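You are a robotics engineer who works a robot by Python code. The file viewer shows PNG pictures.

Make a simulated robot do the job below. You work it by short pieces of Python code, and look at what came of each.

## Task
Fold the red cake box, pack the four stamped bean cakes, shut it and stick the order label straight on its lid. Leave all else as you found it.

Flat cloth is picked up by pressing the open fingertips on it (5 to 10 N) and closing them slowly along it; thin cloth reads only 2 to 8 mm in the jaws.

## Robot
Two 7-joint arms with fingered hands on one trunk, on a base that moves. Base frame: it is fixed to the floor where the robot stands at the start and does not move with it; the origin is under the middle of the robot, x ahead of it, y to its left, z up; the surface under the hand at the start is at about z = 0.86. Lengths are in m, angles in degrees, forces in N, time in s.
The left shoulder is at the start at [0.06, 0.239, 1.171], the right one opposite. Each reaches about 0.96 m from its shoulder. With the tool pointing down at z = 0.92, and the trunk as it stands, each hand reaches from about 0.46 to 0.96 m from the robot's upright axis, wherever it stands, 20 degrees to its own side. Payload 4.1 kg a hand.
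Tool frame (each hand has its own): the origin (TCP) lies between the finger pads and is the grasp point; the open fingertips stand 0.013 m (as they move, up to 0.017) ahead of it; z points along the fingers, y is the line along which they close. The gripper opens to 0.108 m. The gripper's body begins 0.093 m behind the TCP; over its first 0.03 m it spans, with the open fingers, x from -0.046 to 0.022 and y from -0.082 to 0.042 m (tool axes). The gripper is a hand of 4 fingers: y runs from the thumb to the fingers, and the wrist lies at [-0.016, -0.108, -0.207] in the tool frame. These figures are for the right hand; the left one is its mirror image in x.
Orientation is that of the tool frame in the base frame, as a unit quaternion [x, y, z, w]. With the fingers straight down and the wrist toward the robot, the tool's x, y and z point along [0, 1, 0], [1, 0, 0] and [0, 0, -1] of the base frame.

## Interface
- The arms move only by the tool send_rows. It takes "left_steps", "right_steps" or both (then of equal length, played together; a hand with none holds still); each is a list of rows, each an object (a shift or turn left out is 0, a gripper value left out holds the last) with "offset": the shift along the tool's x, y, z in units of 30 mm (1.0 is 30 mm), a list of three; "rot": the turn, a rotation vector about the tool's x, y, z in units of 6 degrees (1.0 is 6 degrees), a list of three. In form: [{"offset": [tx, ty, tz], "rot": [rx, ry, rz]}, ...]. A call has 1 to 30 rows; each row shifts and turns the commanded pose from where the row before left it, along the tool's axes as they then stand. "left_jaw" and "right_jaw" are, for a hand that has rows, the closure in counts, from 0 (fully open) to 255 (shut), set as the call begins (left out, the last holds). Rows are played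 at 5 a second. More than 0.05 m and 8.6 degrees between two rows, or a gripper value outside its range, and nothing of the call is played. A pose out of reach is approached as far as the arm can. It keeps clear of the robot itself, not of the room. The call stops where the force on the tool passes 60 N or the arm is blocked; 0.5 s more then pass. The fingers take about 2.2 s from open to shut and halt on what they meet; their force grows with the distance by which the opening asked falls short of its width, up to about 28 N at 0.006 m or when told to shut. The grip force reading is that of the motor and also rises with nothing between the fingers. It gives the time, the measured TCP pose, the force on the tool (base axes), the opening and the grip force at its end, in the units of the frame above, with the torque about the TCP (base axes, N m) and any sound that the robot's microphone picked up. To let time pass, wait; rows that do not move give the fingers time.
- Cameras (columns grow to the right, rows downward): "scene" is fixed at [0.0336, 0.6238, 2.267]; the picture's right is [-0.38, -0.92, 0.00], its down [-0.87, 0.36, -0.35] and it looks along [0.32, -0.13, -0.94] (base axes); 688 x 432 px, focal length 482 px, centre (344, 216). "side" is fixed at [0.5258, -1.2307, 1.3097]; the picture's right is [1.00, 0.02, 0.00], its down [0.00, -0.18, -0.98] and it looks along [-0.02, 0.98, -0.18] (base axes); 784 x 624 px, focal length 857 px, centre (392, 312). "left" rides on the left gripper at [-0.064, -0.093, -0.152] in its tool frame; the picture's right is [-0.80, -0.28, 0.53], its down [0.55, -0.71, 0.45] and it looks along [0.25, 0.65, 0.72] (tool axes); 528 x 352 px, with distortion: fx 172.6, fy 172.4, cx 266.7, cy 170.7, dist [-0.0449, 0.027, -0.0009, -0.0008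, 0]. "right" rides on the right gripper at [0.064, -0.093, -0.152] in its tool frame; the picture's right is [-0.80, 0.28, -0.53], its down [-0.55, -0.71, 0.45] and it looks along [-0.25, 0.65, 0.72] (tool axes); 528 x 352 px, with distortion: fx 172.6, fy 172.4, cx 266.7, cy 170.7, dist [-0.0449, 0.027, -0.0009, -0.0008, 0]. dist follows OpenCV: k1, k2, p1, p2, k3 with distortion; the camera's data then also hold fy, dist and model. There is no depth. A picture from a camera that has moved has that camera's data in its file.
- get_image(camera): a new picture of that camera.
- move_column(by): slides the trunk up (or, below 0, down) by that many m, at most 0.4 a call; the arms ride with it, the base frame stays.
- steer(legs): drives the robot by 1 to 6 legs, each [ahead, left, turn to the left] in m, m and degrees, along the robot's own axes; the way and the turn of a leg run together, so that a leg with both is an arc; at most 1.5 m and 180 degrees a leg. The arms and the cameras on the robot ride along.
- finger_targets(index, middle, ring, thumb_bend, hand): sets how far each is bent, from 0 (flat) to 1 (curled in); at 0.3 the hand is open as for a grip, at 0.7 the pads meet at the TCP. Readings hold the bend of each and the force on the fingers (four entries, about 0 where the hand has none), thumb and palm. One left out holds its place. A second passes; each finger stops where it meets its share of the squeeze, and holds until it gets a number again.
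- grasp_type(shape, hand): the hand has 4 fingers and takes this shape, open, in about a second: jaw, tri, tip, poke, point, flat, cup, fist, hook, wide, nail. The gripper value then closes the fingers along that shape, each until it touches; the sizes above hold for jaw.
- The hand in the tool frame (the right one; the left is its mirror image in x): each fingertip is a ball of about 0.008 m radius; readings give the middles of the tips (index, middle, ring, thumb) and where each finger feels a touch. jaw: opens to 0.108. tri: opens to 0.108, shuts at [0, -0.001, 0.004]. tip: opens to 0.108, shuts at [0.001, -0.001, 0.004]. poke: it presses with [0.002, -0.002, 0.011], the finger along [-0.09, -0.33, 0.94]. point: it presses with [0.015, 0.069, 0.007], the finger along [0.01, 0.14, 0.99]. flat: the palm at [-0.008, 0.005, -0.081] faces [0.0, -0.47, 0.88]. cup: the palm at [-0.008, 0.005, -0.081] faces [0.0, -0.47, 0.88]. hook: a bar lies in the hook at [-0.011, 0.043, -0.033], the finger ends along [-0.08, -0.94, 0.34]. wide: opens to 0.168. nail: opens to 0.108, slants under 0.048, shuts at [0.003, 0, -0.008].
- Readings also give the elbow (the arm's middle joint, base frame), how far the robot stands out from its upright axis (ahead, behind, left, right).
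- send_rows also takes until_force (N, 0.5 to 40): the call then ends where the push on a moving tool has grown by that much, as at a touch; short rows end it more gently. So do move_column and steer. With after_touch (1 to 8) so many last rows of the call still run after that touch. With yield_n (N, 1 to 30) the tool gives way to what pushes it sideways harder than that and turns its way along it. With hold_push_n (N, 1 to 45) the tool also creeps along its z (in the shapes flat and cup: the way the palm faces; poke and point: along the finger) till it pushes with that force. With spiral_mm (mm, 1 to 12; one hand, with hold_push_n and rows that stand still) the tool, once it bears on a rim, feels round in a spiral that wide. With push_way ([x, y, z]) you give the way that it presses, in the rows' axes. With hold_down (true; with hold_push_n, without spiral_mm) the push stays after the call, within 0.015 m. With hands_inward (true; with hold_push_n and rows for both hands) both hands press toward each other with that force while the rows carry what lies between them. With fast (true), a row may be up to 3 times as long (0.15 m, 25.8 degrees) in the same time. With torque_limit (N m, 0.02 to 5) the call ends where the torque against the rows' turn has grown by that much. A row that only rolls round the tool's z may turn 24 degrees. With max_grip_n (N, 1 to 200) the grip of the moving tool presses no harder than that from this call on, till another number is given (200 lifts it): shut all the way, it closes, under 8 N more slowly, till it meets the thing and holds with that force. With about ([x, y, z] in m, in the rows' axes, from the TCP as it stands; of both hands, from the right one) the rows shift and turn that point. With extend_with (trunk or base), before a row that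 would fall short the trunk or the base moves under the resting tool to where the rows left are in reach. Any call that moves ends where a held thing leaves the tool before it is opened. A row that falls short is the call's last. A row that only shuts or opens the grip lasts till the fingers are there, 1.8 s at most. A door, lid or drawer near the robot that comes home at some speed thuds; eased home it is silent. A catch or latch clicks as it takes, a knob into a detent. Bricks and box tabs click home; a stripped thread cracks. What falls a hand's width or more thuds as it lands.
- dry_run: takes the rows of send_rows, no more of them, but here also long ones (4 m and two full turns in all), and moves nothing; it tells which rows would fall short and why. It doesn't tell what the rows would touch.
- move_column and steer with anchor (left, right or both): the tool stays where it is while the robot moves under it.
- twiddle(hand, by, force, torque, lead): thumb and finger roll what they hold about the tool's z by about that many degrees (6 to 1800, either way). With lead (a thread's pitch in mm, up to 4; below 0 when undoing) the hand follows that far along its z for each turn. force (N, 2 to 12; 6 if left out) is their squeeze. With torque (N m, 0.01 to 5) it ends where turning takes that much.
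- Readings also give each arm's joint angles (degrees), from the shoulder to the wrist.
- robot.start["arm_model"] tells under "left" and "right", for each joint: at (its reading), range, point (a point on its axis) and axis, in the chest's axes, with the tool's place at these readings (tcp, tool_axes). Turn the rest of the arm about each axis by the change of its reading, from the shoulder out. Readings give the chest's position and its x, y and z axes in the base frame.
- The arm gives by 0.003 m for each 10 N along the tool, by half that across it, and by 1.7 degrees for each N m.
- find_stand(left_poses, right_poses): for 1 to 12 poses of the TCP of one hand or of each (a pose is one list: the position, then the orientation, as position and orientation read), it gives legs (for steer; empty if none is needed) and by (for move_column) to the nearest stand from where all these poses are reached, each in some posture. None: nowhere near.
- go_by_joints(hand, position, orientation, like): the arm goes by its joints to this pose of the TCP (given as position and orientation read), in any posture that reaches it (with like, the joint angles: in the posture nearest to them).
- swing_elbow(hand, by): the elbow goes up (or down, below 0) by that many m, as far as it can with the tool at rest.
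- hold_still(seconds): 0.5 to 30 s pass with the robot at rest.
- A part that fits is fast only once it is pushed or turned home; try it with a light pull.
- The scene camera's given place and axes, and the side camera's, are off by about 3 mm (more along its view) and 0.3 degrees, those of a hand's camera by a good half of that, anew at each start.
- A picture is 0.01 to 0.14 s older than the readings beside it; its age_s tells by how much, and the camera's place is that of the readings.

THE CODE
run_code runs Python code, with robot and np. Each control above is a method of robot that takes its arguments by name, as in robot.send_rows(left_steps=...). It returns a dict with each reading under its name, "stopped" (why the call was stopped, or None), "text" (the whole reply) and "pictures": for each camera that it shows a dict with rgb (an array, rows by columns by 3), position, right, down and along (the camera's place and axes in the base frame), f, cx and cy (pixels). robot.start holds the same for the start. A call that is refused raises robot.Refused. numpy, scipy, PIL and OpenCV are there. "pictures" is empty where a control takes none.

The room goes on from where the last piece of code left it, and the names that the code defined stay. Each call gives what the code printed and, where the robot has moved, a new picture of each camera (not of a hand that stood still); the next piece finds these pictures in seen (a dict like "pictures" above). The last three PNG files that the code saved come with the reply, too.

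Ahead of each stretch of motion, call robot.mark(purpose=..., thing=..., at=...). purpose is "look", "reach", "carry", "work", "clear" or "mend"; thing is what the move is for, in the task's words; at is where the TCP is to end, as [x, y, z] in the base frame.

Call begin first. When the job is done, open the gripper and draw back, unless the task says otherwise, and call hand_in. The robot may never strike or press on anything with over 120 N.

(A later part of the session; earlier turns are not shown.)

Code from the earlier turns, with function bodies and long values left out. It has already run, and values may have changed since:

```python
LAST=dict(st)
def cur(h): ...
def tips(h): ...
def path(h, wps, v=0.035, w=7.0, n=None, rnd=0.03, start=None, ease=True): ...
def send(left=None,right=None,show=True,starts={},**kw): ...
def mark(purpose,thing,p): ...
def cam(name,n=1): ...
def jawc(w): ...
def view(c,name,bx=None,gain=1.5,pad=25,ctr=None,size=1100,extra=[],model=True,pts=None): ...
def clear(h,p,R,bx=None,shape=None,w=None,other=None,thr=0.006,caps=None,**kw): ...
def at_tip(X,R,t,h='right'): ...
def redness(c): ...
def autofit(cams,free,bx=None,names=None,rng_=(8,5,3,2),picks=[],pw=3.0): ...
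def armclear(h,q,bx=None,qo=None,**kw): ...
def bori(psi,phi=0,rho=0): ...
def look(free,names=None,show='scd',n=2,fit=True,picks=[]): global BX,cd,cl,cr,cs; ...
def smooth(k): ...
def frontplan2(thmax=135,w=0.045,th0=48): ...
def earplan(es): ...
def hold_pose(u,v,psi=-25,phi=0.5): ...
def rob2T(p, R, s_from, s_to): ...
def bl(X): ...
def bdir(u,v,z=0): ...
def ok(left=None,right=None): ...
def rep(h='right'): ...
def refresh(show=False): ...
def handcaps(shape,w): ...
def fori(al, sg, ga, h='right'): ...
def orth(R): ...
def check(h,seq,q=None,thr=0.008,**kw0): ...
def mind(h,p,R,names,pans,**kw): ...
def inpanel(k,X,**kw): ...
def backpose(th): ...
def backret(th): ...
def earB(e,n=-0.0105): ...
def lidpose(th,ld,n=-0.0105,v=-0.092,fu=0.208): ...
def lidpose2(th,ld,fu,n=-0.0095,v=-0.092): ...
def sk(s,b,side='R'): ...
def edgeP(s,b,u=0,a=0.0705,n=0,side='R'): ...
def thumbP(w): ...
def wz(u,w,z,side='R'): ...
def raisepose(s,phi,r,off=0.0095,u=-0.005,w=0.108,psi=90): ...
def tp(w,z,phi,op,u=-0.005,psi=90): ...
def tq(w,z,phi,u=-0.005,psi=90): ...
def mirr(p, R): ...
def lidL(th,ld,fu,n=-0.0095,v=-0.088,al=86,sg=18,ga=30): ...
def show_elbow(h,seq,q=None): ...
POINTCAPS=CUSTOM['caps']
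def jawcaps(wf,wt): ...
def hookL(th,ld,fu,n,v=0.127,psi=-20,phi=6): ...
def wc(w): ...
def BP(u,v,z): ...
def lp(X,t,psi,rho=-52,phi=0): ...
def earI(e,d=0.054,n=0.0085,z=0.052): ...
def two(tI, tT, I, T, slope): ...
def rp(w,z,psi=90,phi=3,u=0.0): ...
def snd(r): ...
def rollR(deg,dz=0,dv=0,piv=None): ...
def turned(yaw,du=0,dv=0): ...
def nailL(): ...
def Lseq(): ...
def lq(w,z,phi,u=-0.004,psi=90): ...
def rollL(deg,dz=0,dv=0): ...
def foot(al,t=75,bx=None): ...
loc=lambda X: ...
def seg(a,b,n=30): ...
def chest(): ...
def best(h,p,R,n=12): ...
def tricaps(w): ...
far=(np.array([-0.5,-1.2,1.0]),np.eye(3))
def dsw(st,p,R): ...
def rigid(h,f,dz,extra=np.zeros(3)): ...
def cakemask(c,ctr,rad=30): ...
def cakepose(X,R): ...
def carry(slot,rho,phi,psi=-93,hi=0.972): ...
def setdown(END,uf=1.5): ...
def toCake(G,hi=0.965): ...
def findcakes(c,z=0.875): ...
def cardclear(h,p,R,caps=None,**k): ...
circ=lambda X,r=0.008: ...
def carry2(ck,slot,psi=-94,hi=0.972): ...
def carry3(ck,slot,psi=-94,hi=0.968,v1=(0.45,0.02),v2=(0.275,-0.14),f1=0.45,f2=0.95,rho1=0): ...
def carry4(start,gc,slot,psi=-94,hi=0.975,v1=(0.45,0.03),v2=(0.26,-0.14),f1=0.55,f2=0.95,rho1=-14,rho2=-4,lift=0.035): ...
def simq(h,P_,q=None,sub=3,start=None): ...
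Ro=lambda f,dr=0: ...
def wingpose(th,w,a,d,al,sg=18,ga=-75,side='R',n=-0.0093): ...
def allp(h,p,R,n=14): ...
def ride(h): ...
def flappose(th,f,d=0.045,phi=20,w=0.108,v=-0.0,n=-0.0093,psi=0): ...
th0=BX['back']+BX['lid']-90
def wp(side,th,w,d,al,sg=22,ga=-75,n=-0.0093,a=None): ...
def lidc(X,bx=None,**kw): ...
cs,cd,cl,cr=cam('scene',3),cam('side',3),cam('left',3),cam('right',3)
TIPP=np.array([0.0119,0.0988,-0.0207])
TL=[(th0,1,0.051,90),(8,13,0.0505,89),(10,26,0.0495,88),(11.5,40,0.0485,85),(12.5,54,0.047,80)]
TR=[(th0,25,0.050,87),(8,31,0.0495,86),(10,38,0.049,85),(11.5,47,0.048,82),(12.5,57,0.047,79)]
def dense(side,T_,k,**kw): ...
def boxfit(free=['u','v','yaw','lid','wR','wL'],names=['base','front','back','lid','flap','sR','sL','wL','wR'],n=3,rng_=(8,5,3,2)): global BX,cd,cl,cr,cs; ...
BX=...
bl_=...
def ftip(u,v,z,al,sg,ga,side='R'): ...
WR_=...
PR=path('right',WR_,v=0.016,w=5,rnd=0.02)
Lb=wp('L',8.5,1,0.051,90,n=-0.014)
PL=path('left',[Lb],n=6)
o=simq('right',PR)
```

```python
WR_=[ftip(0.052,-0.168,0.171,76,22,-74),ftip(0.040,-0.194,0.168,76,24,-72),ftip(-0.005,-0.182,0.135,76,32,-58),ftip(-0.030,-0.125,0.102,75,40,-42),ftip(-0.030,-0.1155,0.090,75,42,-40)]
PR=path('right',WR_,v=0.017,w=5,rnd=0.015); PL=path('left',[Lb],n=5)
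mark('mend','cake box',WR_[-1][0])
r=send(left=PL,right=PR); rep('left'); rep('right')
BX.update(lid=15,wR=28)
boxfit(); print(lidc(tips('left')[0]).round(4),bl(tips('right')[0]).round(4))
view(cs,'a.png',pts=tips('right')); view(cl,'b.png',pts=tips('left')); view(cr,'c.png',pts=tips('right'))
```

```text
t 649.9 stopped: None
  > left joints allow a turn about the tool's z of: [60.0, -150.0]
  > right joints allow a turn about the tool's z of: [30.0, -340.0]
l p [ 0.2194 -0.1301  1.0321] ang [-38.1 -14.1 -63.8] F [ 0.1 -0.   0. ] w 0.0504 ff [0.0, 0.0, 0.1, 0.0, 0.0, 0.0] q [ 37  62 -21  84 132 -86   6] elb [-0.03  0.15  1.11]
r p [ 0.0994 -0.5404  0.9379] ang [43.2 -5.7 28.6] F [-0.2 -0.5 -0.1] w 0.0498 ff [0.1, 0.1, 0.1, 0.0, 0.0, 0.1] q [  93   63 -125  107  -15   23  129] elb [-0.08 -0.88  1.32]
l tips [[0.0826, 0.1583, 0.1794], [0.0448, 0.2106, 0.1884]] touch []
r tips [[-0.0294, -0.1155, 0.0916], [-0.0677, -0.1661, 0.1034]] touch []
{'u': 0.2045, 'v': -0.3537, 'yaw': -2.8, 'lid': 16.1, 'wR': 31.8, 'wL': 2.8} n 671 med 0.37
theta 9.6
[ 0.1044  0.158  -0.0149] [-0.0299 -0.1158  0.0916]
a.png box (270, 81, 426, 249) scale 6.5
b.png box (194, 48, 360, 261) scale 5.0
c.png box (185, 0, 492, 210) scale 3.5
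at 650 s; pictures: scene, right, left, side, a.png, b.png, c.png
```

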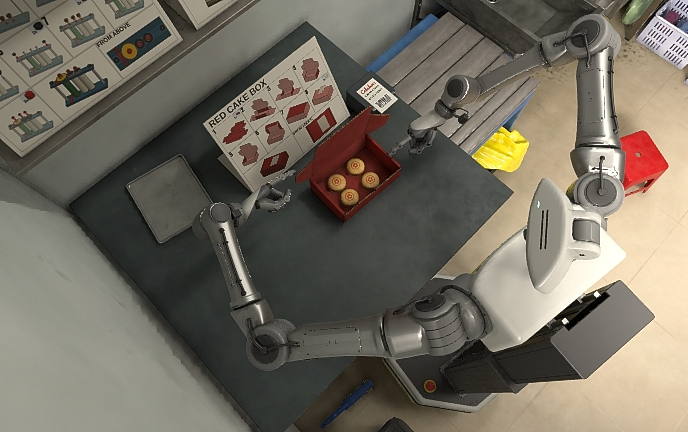

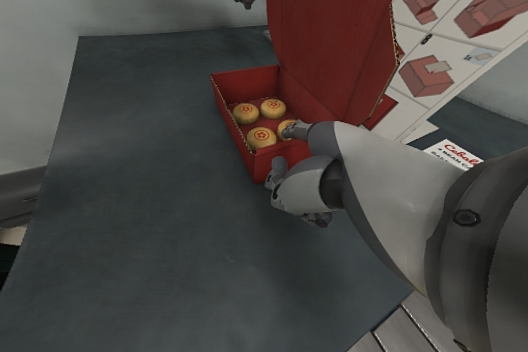

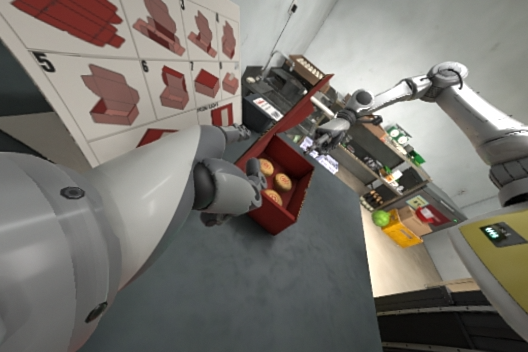

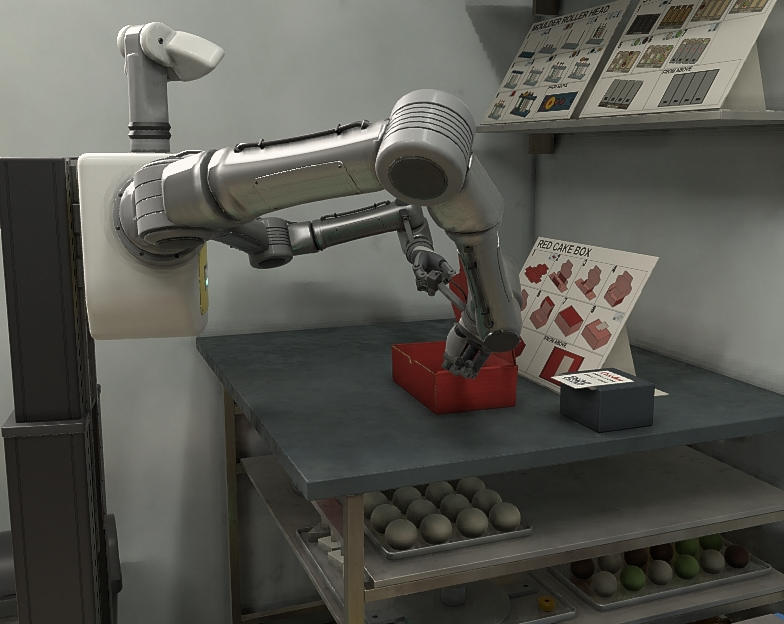

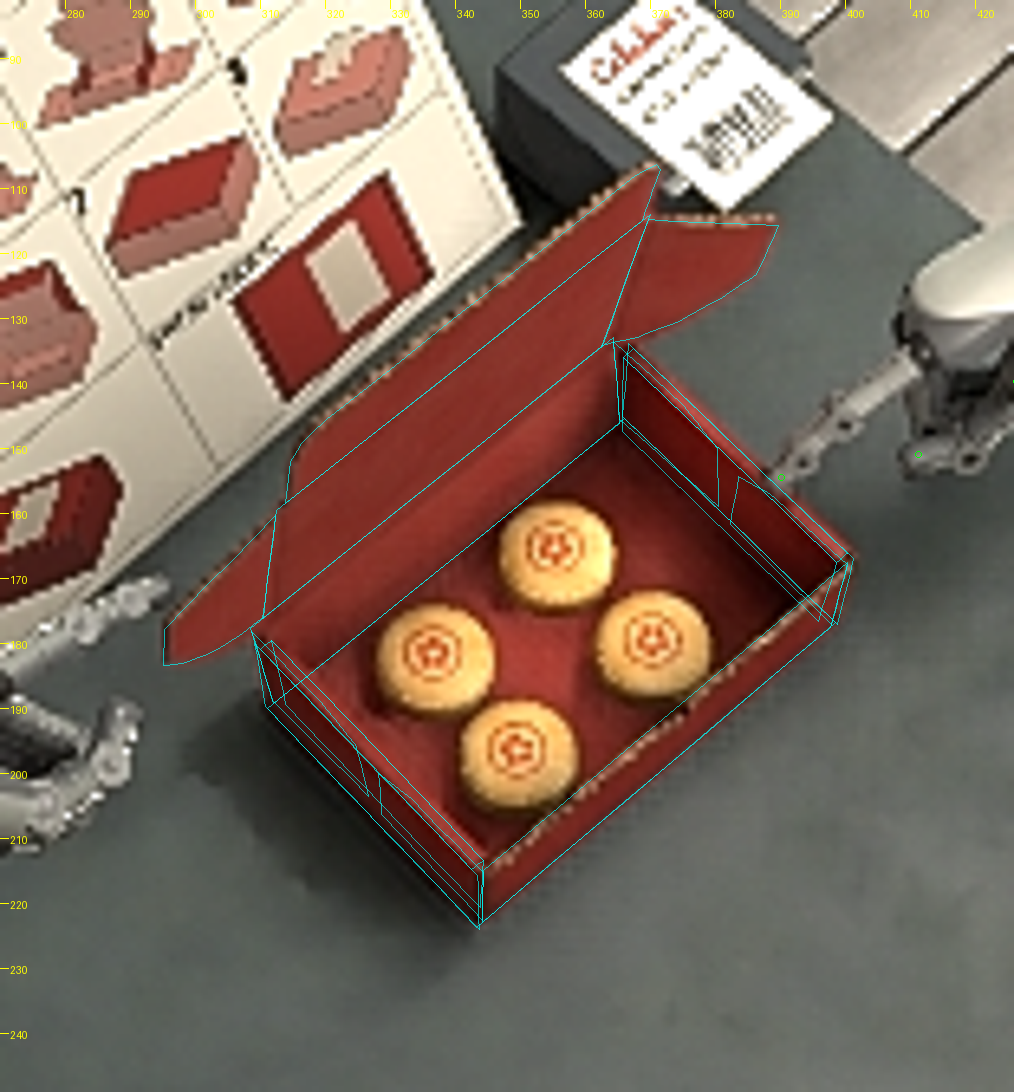

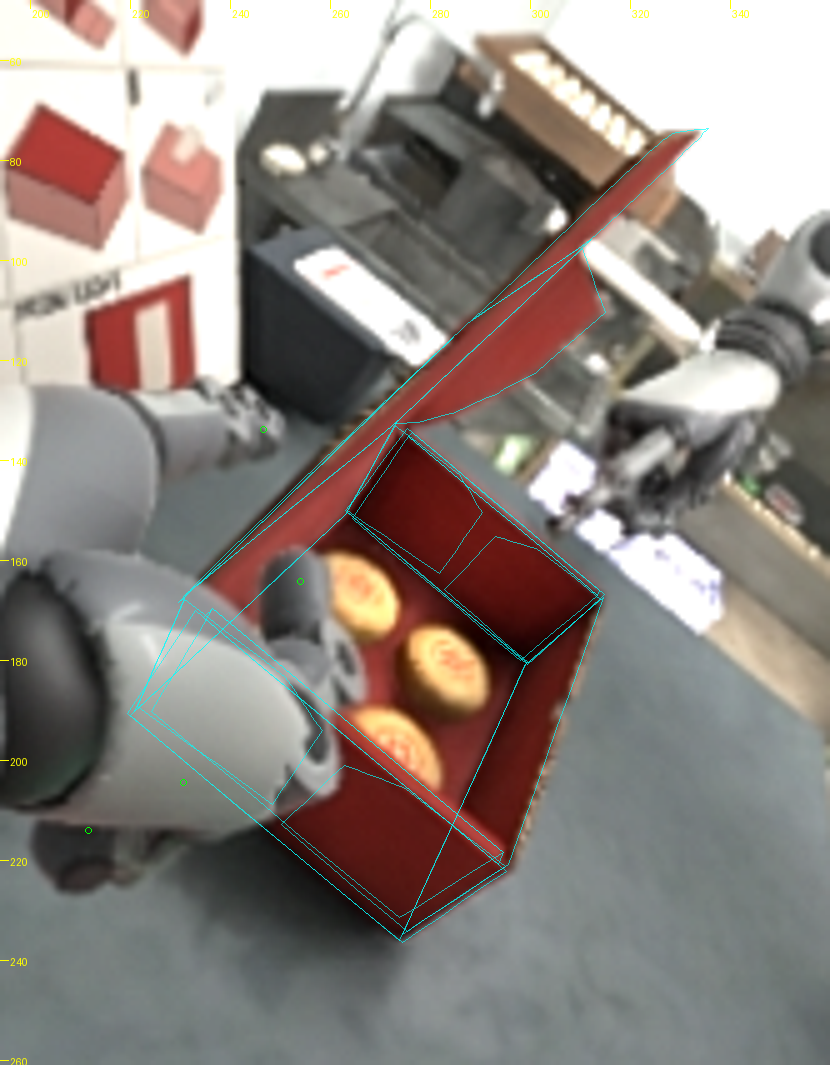

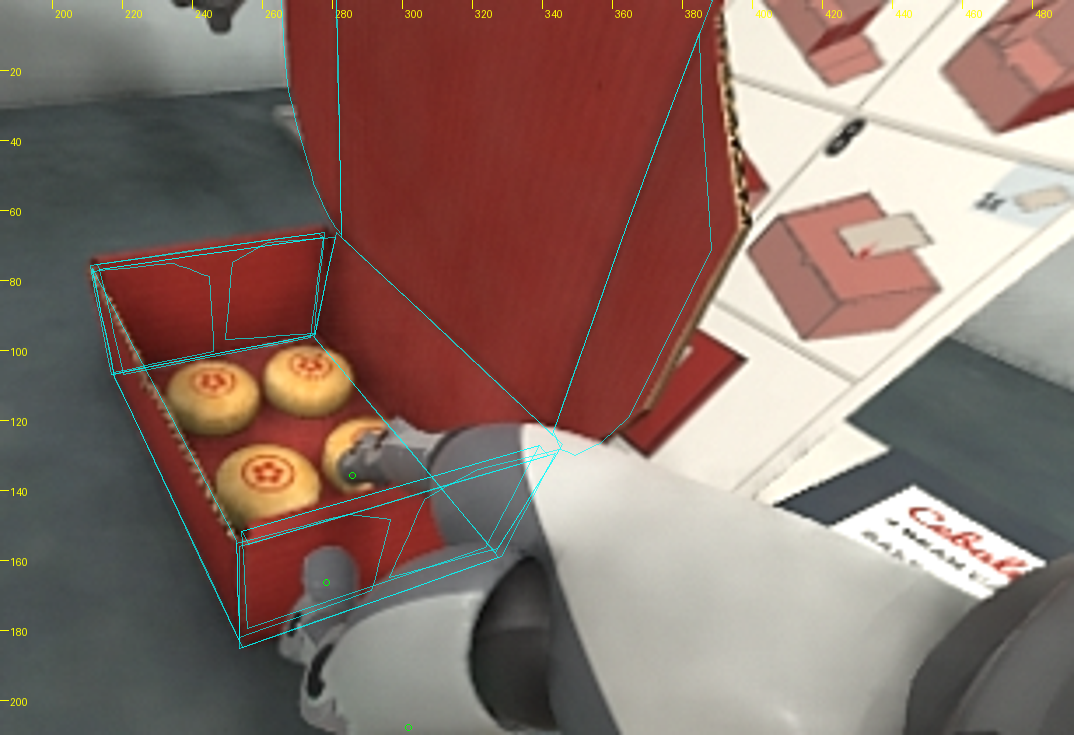

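```python
p,R=cur('right')
r=send(right=[(p+bdir(0,-0.0005,-d),R) for d in (0.004,0.007,0.009,0.011,0.013,0.015,0.017,0.019)],until_force=8); rep('right')
if r['stopped'] and LAST['right_force'][2]<7:
    p,R=cur('right'); r=send(right=[(p+[0,0,-0.0015],R),(p+[0,0,-0.003],R)]); rep('right')
print([k for k in LAST if k.startswith('right')])
```

```text
t 652.3 stopped: stopped in row 8 (right hand): the force on the tool changed by as much as was asked; the commanded pose now lies on the row's line, as far along as the tool got
  > right joints allow a turn about the tool's z of: [30.0, -340.0]
  > stopped in row 8 (right hand): the force on the tool changed by as much as was asked; the commanded pose now lies on the row's line, as far along as the tool got
l p [ 0.2178 -0.1293  1.0317] ang [-38.1 -14.1 -63.8] F [ 1.2 -0.4 -0.2] w 0.0504 ff [0.0, 0.0, 0.0, 0.0, 0.0, 0.0] q [ 38  62 -21  84 132 -86   6] elb [-0.03  0.15  1.11]
r p [ 0.1008 -0.539   0.9254] ang [44.2 -4.3 28.6] F [-1.1 -0.3  6.6] w 0.049 ff [6.4, 0.0, 0.1, 0.0, 0.0, 0.0] q [  90   63 -123  106  -15   22  126] elb [-0.08 -0.88  1.3 ]
r tips [[-0.028, -0.1145, 0.0797], [-0.0675, -0.1652, 0.0917]] touch [[-0.0278, -0.1143, 0.0747], None, None, None]
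Traceback (most recent call last):
  File "code231", line 3, in <module>
    if r['stopped'] and LAST['right_force'][2]<7:
                        ~~~~^^^^^^^^^^^^^^^
KeyError: 'right_force'
at 652 s; pictures: scene, right, side
```

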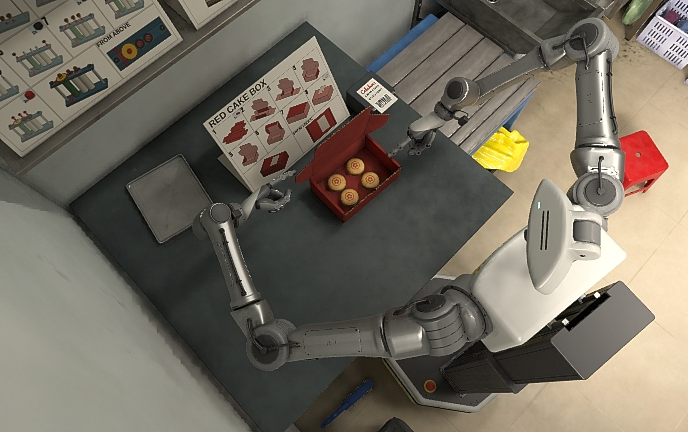

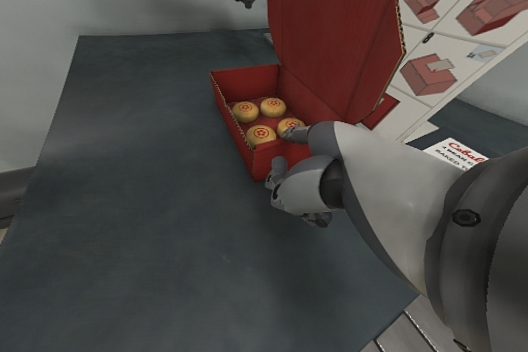

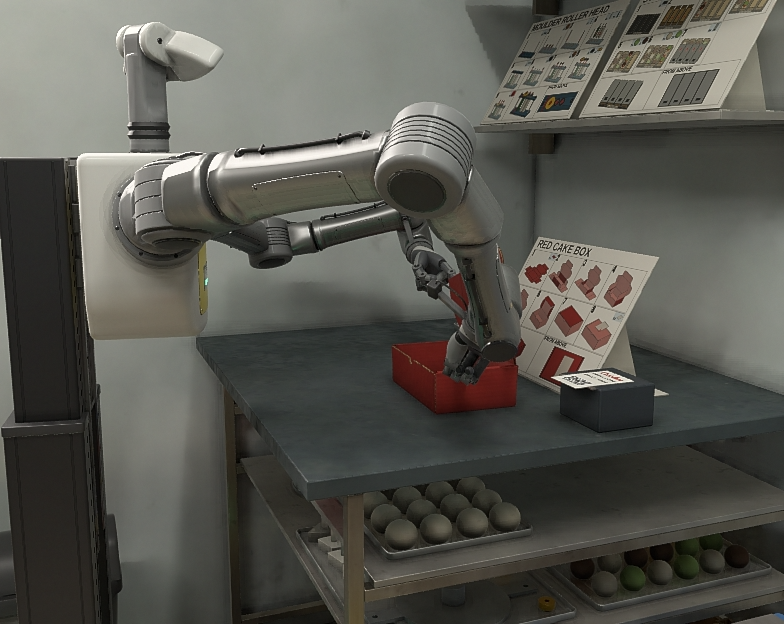

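```python
p,R=cur('right'); PR=[(p+[0,0,-0.002],R),(p+[0,0,-0.0035],R)]
TL=[(9.6,2,0.052,90),(14,8,0.052,90),(16,22,0.0515,88),(17,37,0.0505,85),(17,52,0.049,80)]
PL=[wp('L',*TL[0],n=-0.012),wp('L',*TL[0])]+dense('L',TL,2)
mark('work','left wing of the lid',PL[-1][0])
r=send(left=PL,right=PR); rep('left'); rep('right')
BX.update(lid=17+90-BX['back'],wL=45,wR=28)
boxfit(); print(lidc(tips('left')[0]).round(4))
view(cs,'a.png',pts=tips('left')); view(cl,'b.png',pts=tips('left'))
```

```text
t 654.8 stopped: None
  > left joints allow a turn about the tool's z of: [90.0, -170.0]
  > right joints allow a turn about the tool's z of: [30.0, -340.0]
l p [ 0.151  -0.1538  1.0157] ang [-28.6 -13.6 -63.6] F [ 0.4 -0.4  0.2] w 0.0504 ff [0.5, 0.0, 0.0, 0.0, 0.1, 0.0] q [ 21  70 -16 108 132 -64  14] elb [-0.11  0.21  1.11]
r p [ 0.0981 -0.5411  0.9203] ang [43.2 -6.  28.6] F [ 0.9 -0.6 -0.1] w 0.0492 ff [0.1, 0.0, 0.0, 0.1, 0.0, 0.0] q [  91   62 -124  106  -15   22  127] elb [-0.08 -0.88  1.31]
l tips [[0.0264, 0.146, 0.1632], [-0.0211, 0.1905, 0.1721]] touch [[0.0199, 0.145, 0.1609], None, None, None]
r tips [[-0.0316, -0.1149, 0.0744], [-0.0696, -0.1671, 0.0856]] touch []
{'u': 0.1826, 'v': -0.3677, 'yaw': 5.5, 'lid': 17.7, 'wR': 30.2, 'wL': 6.2} n 637 med 0.49
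theta 11.2
[ 0.0903  0.1524 -0.0031]
a.png box (284, 82, 432, 251) scale 6.5
b.png box (191, 36, 366, 260) scale 5.0
at 655 s; pictures: scene, right, left, side, a.png, b.png
```

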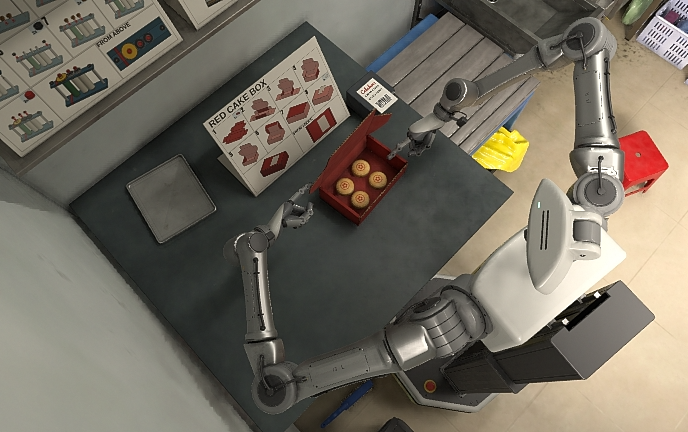

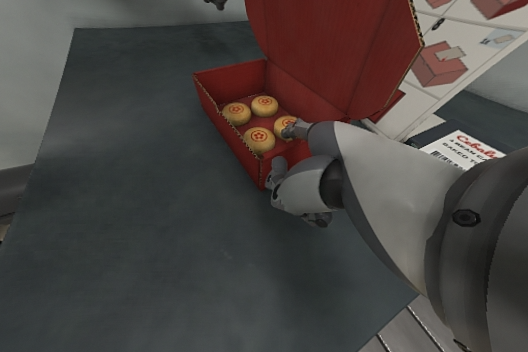

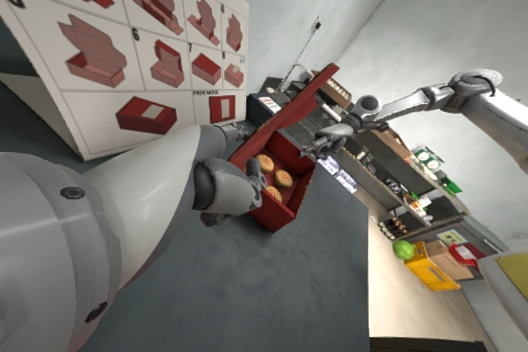

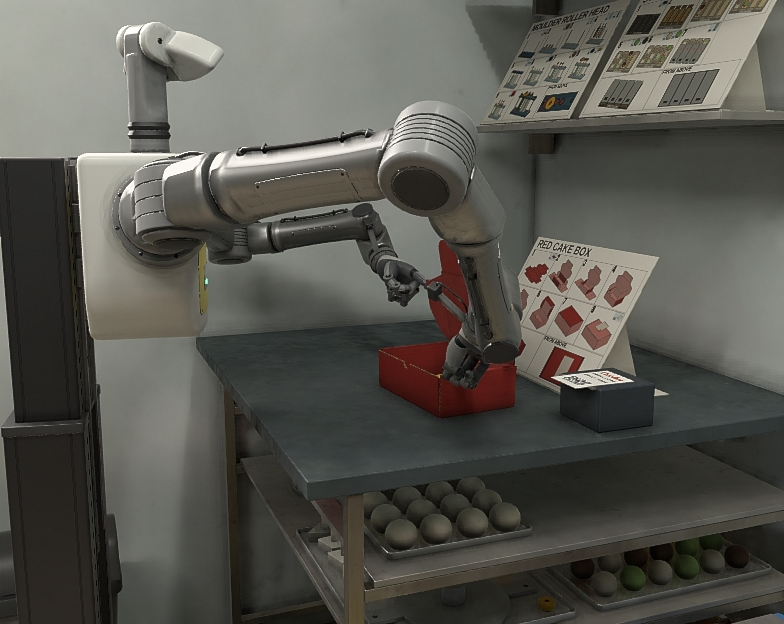

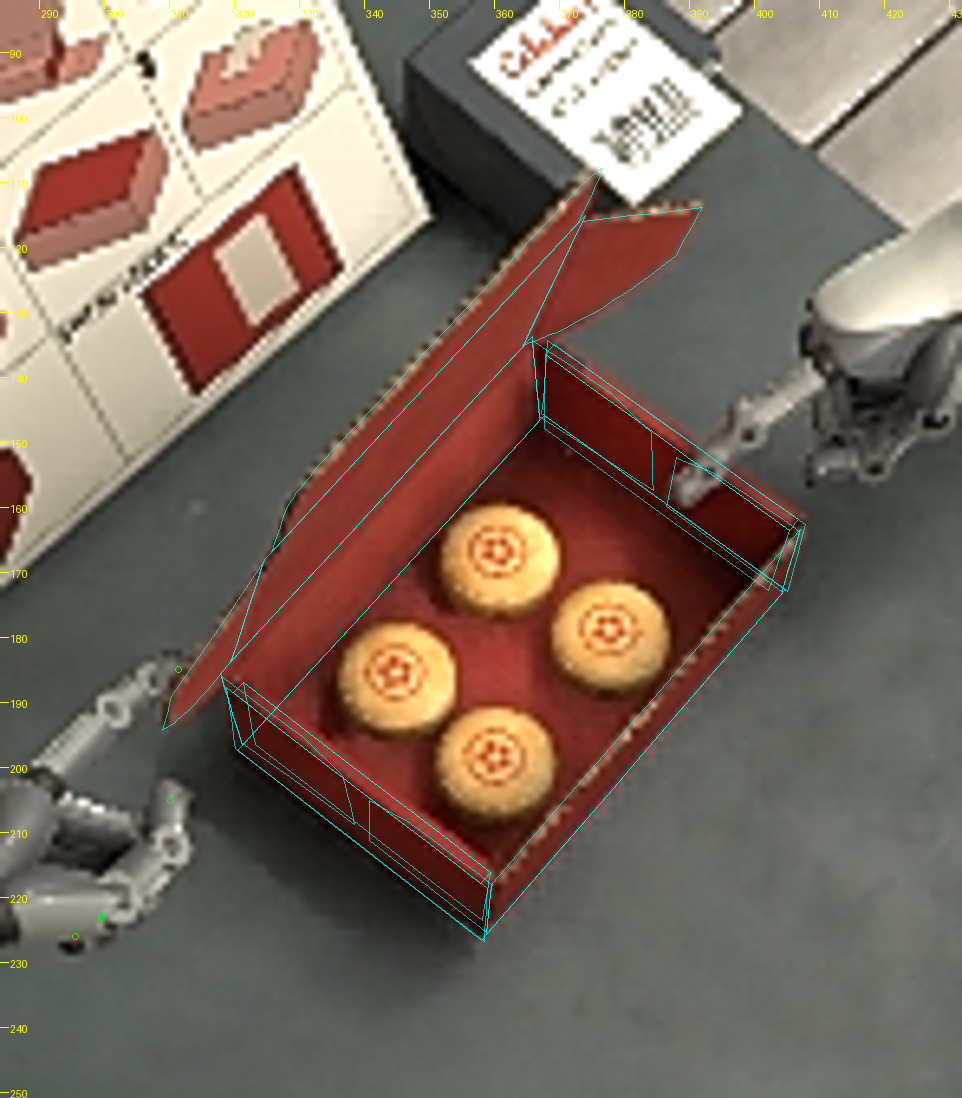

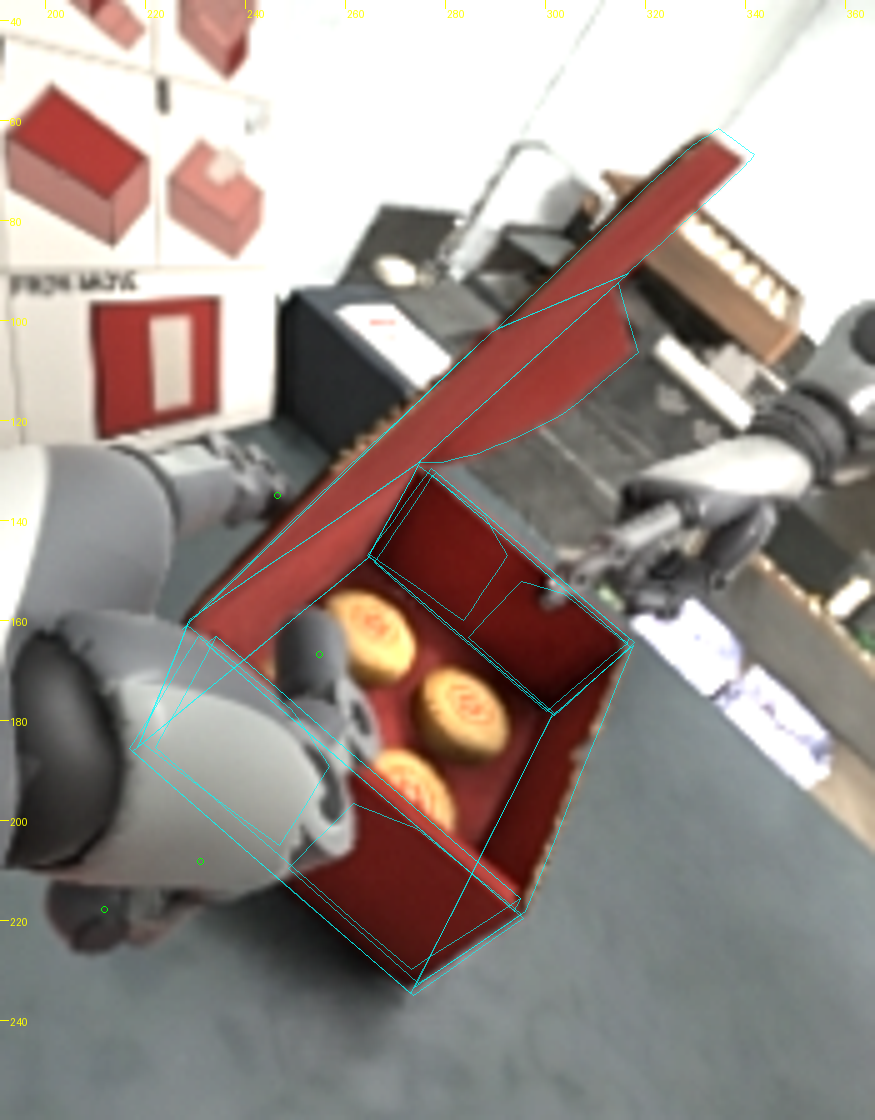

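```python
boxfit(n=4); boxfit(n=4)
BXs=dict(BX); BT=dict(BX); BT.update(u=0.222,v=-0.360,yaw=-5.0,lid=16,wL=3)
p,R=cur('right')
PIN=(BP(-0.028,-0.1155,0.040),bori(90,2,-12))
UPR=(BP(-0.034,-0.120,0.112),bori(88,2,-10))
W=[(p+bdir(-0.004,0,0.04),R),UPR]
PR=path('right',W,v=0.016,w=6,rnd=0.02)
BX=dict(BT); Lb=wp('L',9,2,0.060,90,n=-0.022); BX=dict(BXs)
pl,Rl=cur('left'); PL=path('left',[Lb],n=len(PR))
for i,x in enumerate(PR): print(i,clear('right',*x,thr=0.02,caps=POINTCAPS,other=far).split('|')[0],'/',clear('right',*x,thr=0.012,shape='jaw',w=0.05,other=far).split('|')[0])
for x in path('right',[PIN],start=UPR,n=4): print(clear('right',*x,thr=0.02,shape='jaw',w=0.045,other=far,lid=24).split('|')[0])
for x in PL: print('L',clear('left',*x,thr=0.012,caps=POINTCAPS,other=far).split('|')[0])
o=simq('right',PR+[PIN]); print(o[-1][0].round(0),max(a[1] for a in o)); print(ok(left=PL,right=PR+path('right',[PIN],start=UPR,n=4)))
```

```text
{'u': 0.1824, 'v': -0.3676, 'yaw': 5.7, 'lid': 17.7, 'wR': 30.4, 'wL': 4.9} n 637 med 0.46
theta 11.2
{'u': 0.1824, 'v': -0.3677, 'yaw': 5.7, 'lid': 17.7, 'wR': 30.4, 'wL': 4.8} n 632 med 0.46
theta 11.2
0 i2-eFR 14, i3-eFR 12, i2-sR 12, i3-sR 11, i2-tR 10, i3-tR 7, i2-iR 10, i3-iR 7,  / i3-front 11, i3-eFR 11, i2-sR 9, i3-sR 8, i2-tR 9, i3-tR 9, 
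1 i3-tR 19, i3-iR 19,  / i3-sR 10, i3-tR 11, 
2  / 
3  / 
4  / 
5  / 
6  / 
7  / 
8  / 
9  / 
10  / 
11  / 
12  / 
13  / 

i3-eFR 19, i3-tR 16, m3-tR 16, r3-tR 17, i3-iR 16, m3-iR 16, r3-iR 17, 
palm-wR 19, t3-sR 18, i2-iR 19, i3-iR 17, m3-iR 17, r3-iR 17, 
i1-front 19, t1-sR 19, t2-sR 19, t3-sR 18, t1-tR 19, t2-tR 19, i2-iR 20, i3-iR 18, m3-iR 18, r3-iR 18, 
L i2-wL 2, i3-wL 1, 
L i2-wL 9, i3-wL 8, 
L 
L 
L 
L 
L 
L 
L 
L 
L 
L 
L 
L 
[  86.   52. -111.   97.  -35.   25.   88.] 4.849715983601516e-07
True
at 655 s; pictures: scene, side
```

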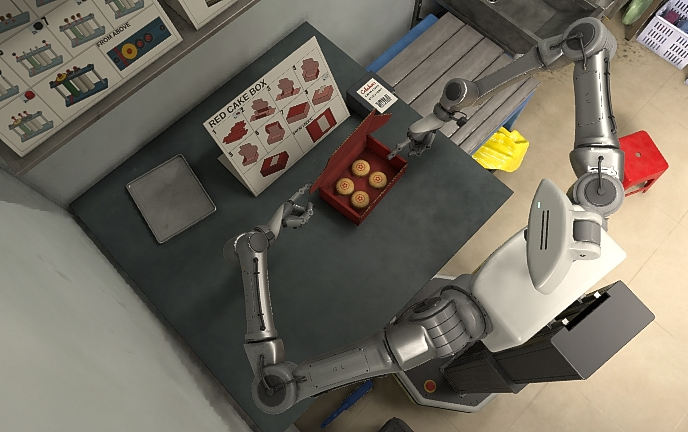

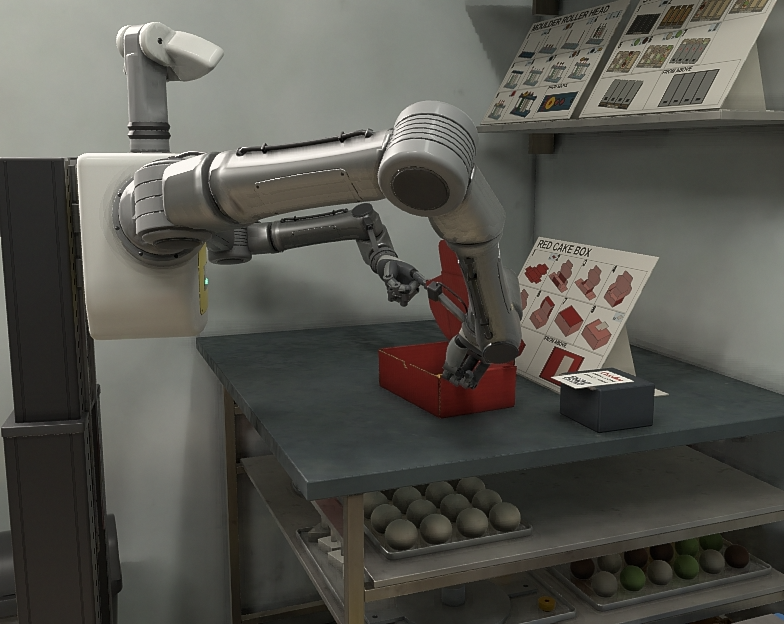

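```python
import inspect
print(BX); print(BT); print(BXs)
print(len(PR),len(PL)); print(PIN)
rep('left'); rep('right')
```

```text
{'u': 0.18240282714432804, 'v': -0.3676916849590703, 'yaw': 5.660093527397816, 'front': 89, 'eFR': 90, 'wR': 30.35815416701644, 'back': 83.5, 'lid': 17.662191541662285, 'eBR': 90, 'sR': 90, 'tR': 90, 'iR': 90, 'eBL': 90, 'eFL': 90, 'sL': 90, 'tL': 90, 'iL': 90, 'z': 0.8616, 'wL': 4.842919266469589}
{'u': 0.222, 'v': -0.36, 'yaw': -5.0, 'front': 89, 'eFR': 90, 'wR': 30.35815416701644, 'back': 83.5, 'lid': 16, 'eBR': 90, 'sR': 90, 'tR': 90, 'iR': 90, 'eBL': 90, 'eFL': 90, 'sL': 90, 'tL': 90, 'iL': 90, 'z': 0.8616, 'wL': 3}
{'u': 0.18240282714432804, 'v': -0.3676916849590703, 'yaw': 5.660093527397816, 'front': 89, 'eFR': 90, 'wR': 30.35815416701644, 'back': 83.5, 'lid': 17.662191541662285, 'eBR': 90, 'sR': 90, 'tR': 90, 'iR': 90, 'eBL': 90, 'eFL': 90, 'sL': 90, 'tL': 90, 'iL': 90, 'z': 0.8616, 'wL': 4.842919266469589}
14 14
(array([ 0.1659, -0.4854,  0.9016]), array([[-0.9734, -0.1058,  0.2033],
       [-0.0965,  0.9938,  0.0552],
       [-0.2079,  0.0341, -0.9776]]))
l tips [[0.0709, 0.1522, 0.1632], [0.0305, 0.2032, 0.1721]] touch [[0.0644, 0.1522, 0.1609], None, None, None]
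r tips [[-0.0248, -0.0973, 0.0744], [-0.07, -0.1433, 0.0856]] touch []
at 655 s; pictures: none, as the robot has not moved
```

```python
from PIL import Image
cs=cam('scene'); cd=cam('side'); cr=cam('right'); cl=cam('left')
view(cs,'/tmp/a.png'); view(cd,'/tmp/b.png')
Image.fromarray(np.vstack([cl['rgb'],cr['rgb']])).resize((1056,1408)).save('/tmp/c.png')
print(UPR, Lb)
```

```text
/tmp/a.png box (283, 82, 432, 251) scale 6.5
/tmp/b.png box (352, 213, 541, 442) scale 5.0
(array([ 0.1604, -0.4905,  0.9736]), array([[-0.9828, -0.0698,  0.171 ],
       [-0.0629,  0.997 ,  0.0459],
       [-0.1736,  0.0344, -0.9842]])) (array([ 0.2537, -0.1274,  1.0325]), array([[ 0.2894,  0.5964, -0.7487],
       [ 0.3379, -0.7955, -0.503 ],
       [-0.8956, -0.1075, -0.4317]]))
at 655 s; pictures: a.png, b.png, c.png
```

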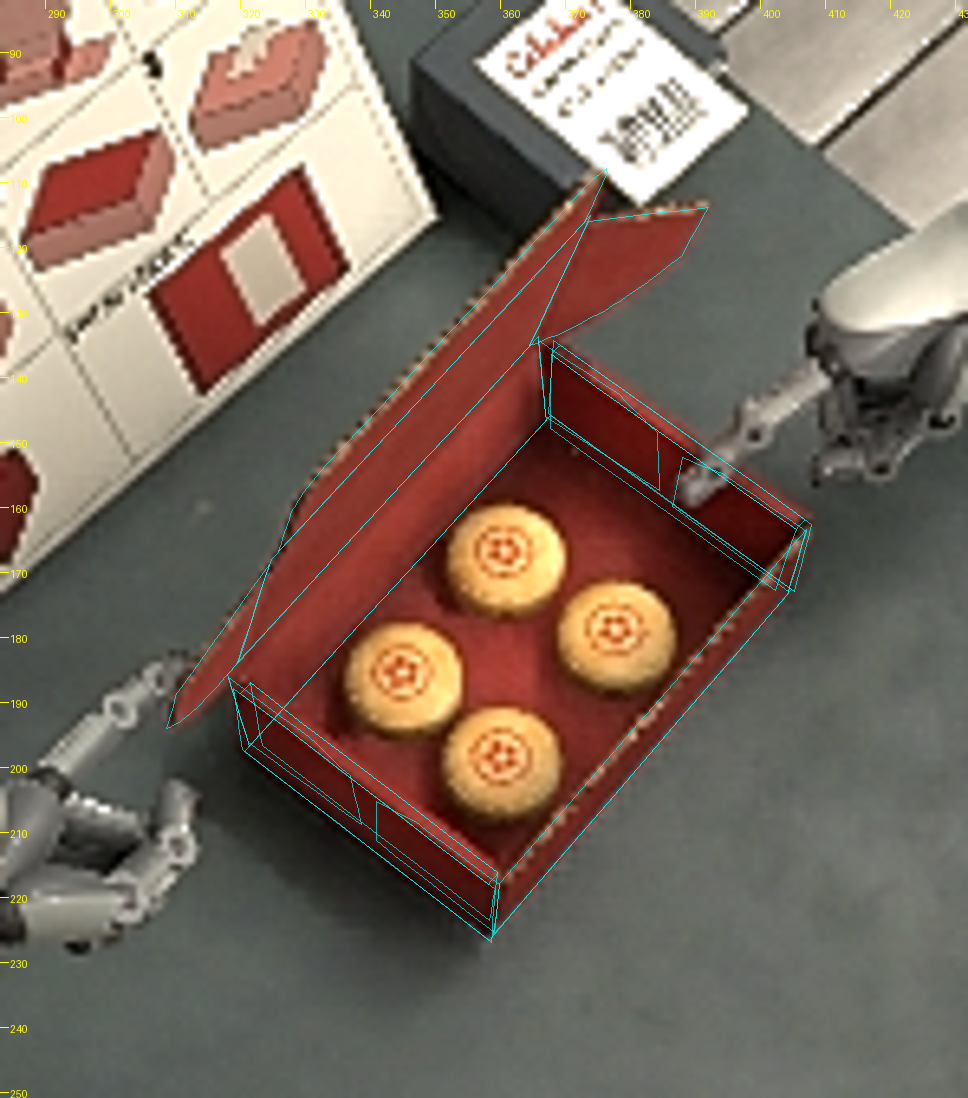

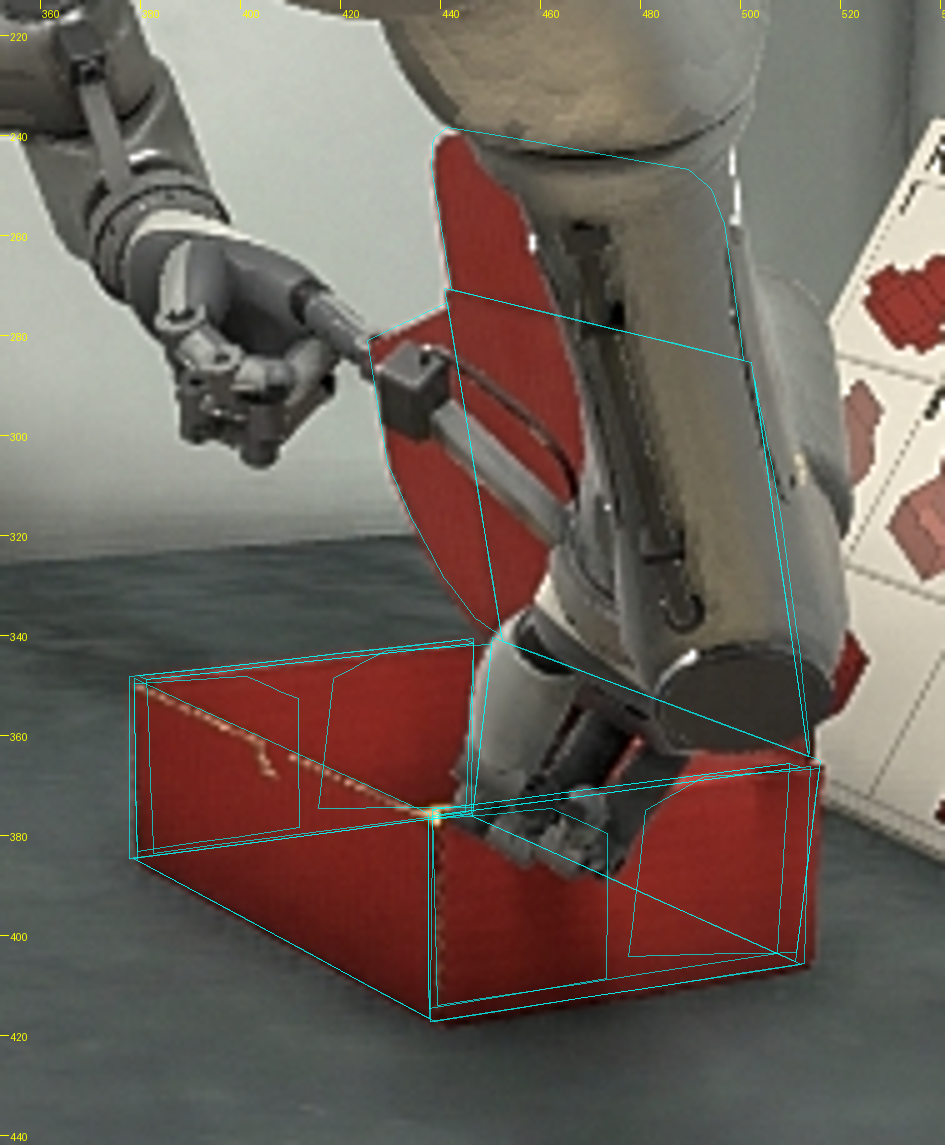

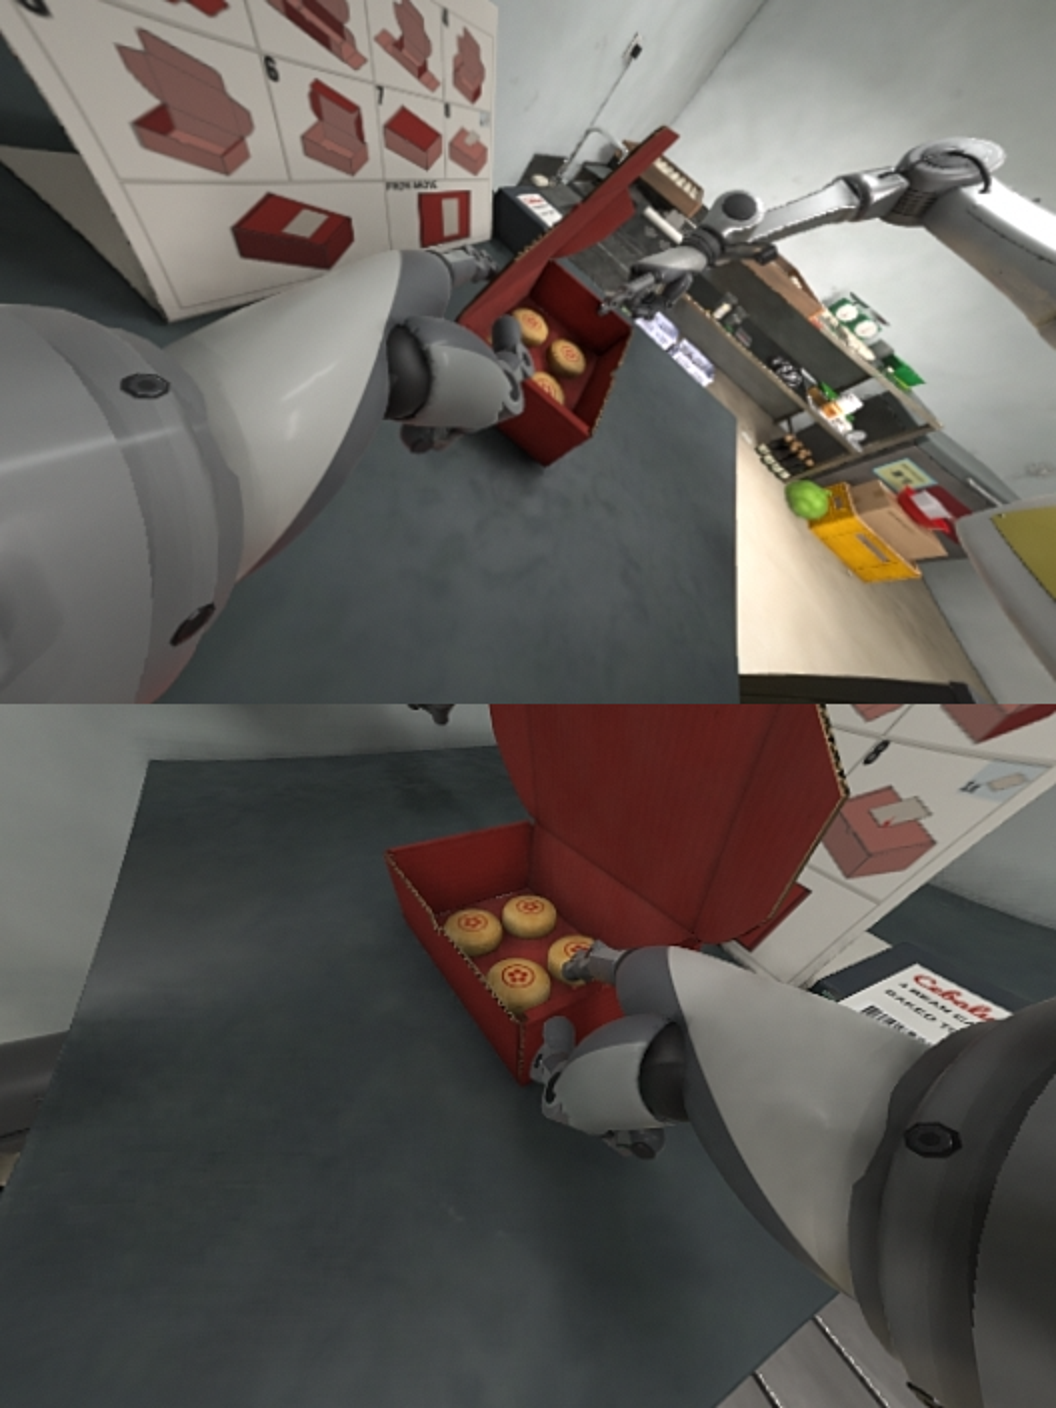

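```python
np.set_printoptions(precision=4,suppress=True,linewidth=160)
print(cur('right')[0], cur('left')[0])
for a,b in zip(PR,PL): print(a[0], b[0], 'tipR', bl(a[0]+a[1]@TIPP))
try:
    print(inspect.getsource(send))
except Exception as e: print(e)
import dis
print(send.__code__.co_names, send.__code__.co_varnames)
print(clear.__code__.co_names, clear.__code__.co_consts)
print(jawc(0.05), jawc(0.04), jawc(0.03))
```

```text
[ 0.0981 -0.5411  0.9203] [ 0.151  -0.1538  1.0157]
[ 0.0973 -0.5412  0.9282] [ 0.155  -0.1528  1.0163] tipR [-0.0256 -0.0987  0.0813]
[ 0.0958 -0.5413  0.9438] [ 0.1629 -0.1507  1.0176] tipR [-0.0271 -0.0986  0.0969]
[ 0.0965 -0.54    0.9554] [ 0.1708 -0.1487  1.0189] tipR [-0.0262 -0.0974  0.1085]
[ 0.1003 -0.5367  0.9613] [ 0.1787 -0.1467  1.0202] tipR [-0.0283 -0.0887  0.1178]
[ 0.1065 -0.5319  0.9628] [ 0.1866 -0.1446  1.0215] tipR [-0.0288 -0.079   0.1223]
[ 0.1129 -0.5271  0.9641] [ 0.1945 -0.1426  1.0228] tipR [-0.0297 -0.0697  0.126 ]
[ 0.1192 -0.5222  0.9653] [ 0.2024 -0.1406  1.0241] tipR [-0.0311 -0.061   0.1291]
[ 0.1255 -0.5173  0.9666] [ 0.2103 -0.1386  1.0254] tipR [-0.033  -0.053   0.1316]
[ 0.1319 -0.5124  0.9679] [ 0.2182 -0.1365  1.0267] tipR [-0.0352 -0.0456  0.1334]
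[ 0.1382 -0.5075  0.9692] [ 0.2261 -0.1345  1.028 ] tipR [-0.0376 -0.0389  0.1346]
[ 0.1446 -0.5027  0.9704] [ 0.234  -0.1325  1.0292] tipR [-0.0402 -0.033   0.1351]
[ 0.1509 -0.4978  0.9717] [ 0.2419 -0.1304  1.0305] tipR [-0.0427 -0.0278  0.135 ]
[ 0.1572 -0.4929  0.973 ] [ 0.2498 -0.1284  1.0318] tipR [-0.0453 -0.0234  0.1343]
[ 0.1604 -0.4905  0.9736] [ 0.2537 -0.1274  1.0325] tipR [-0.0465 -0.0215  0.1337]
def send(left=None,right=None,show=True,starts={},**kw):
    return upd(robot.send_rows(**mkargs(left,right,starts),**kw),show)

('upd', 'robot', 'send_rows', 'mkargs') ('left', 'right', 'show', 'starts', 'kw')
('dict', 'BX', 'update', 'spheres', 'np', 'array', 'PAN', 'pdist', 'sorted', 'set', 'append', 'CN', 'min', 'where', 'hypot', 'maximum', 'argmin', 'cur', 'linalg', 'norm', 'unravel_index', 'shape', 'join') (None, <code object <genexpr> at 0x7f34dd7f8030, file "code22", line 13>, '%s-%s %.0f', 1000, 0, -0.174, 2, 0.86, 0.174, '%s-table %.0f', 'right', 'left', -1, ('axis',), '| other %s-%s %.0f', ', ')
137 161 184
at 655 s; pictures: none, as the robot has not moved
```

```python
mark('mend','red cake box: pinch its right wall to hold it',PIN[0])
r=send(left=PL[:3],right=PR[:3],show=False); print(r['stopped'])
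r=send(left=PL[3:],right=PR[3:],right_jaw=jawc(0.05),max_grip_n=20); snd(r)
rep('right'); rep('left')
boxfit(); print({k:round(float(BX[k]),4) for k in ['u','v','yaw','lid','wR','wL']})
view(cs,'/tmp/a.png'); view(cd,'/tmp/b.png')
Image.fromarray(cr['rgb']).resize((1056,704)).save('/tmp/c.png')
```

```text
None
t 658.6 stopped: None
  > left joints allow a turn about the tool's z of: [40.0, -130.0]
  > right joints allow a turn about the tool's z of: [160.0, -360.0]
l p [ 0.253  -0.1278  1.0321] ang [-40.8 -13.7 -64. ] F [0.4 0.2 0.7] w 0.0498 ff [0.0, 0.0, 0.0, 0.0, 0.1, 0.0] q [ 44  57 -22  72 129 -93   3] elb [0.   0.12 1.11]
r p [ 0.1614 -0.4921  0.9729] ang [93.7  2.  -9.8] F [-0.3  0.2  1. ] w 0.0496 ff [0.0, 0.0, 0.0, 0.0, 0.0, 0.0] q [  94   56 -112  101  -33   29   94] elb [-0.05 -0.84  1.32]
[] None None
r tips [[-0.0408, -0.0894, 0.1076], [-0.0313, -0.1548, 0.1073]] touch []
l tips [[0.1582, 0.153, 0.1797], [0.1317, 0.2119, 0.1894]] touch []
{'u': 0.1811, 'v': -0.3692, 'yaw': 6.5, 'lid': 15.7, 'wR': 30.4, 'wL': 1.9} n 747 med 0.5
theta 9.2
{'u': 0.1811, 'v': -0.3692, 'yaw': 6.5028, 'lid': 15.6815, 'wR': 30.3782, 'wL': 1.9182}
/tmp/a.png box (283, 81, 433, 251) scale 6.5
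/tmp/b.png box (352, 212, 541, 442) scale 5.0
at 659 s; pictures: scene, right, left, side, a.png, b.png, c.png
```

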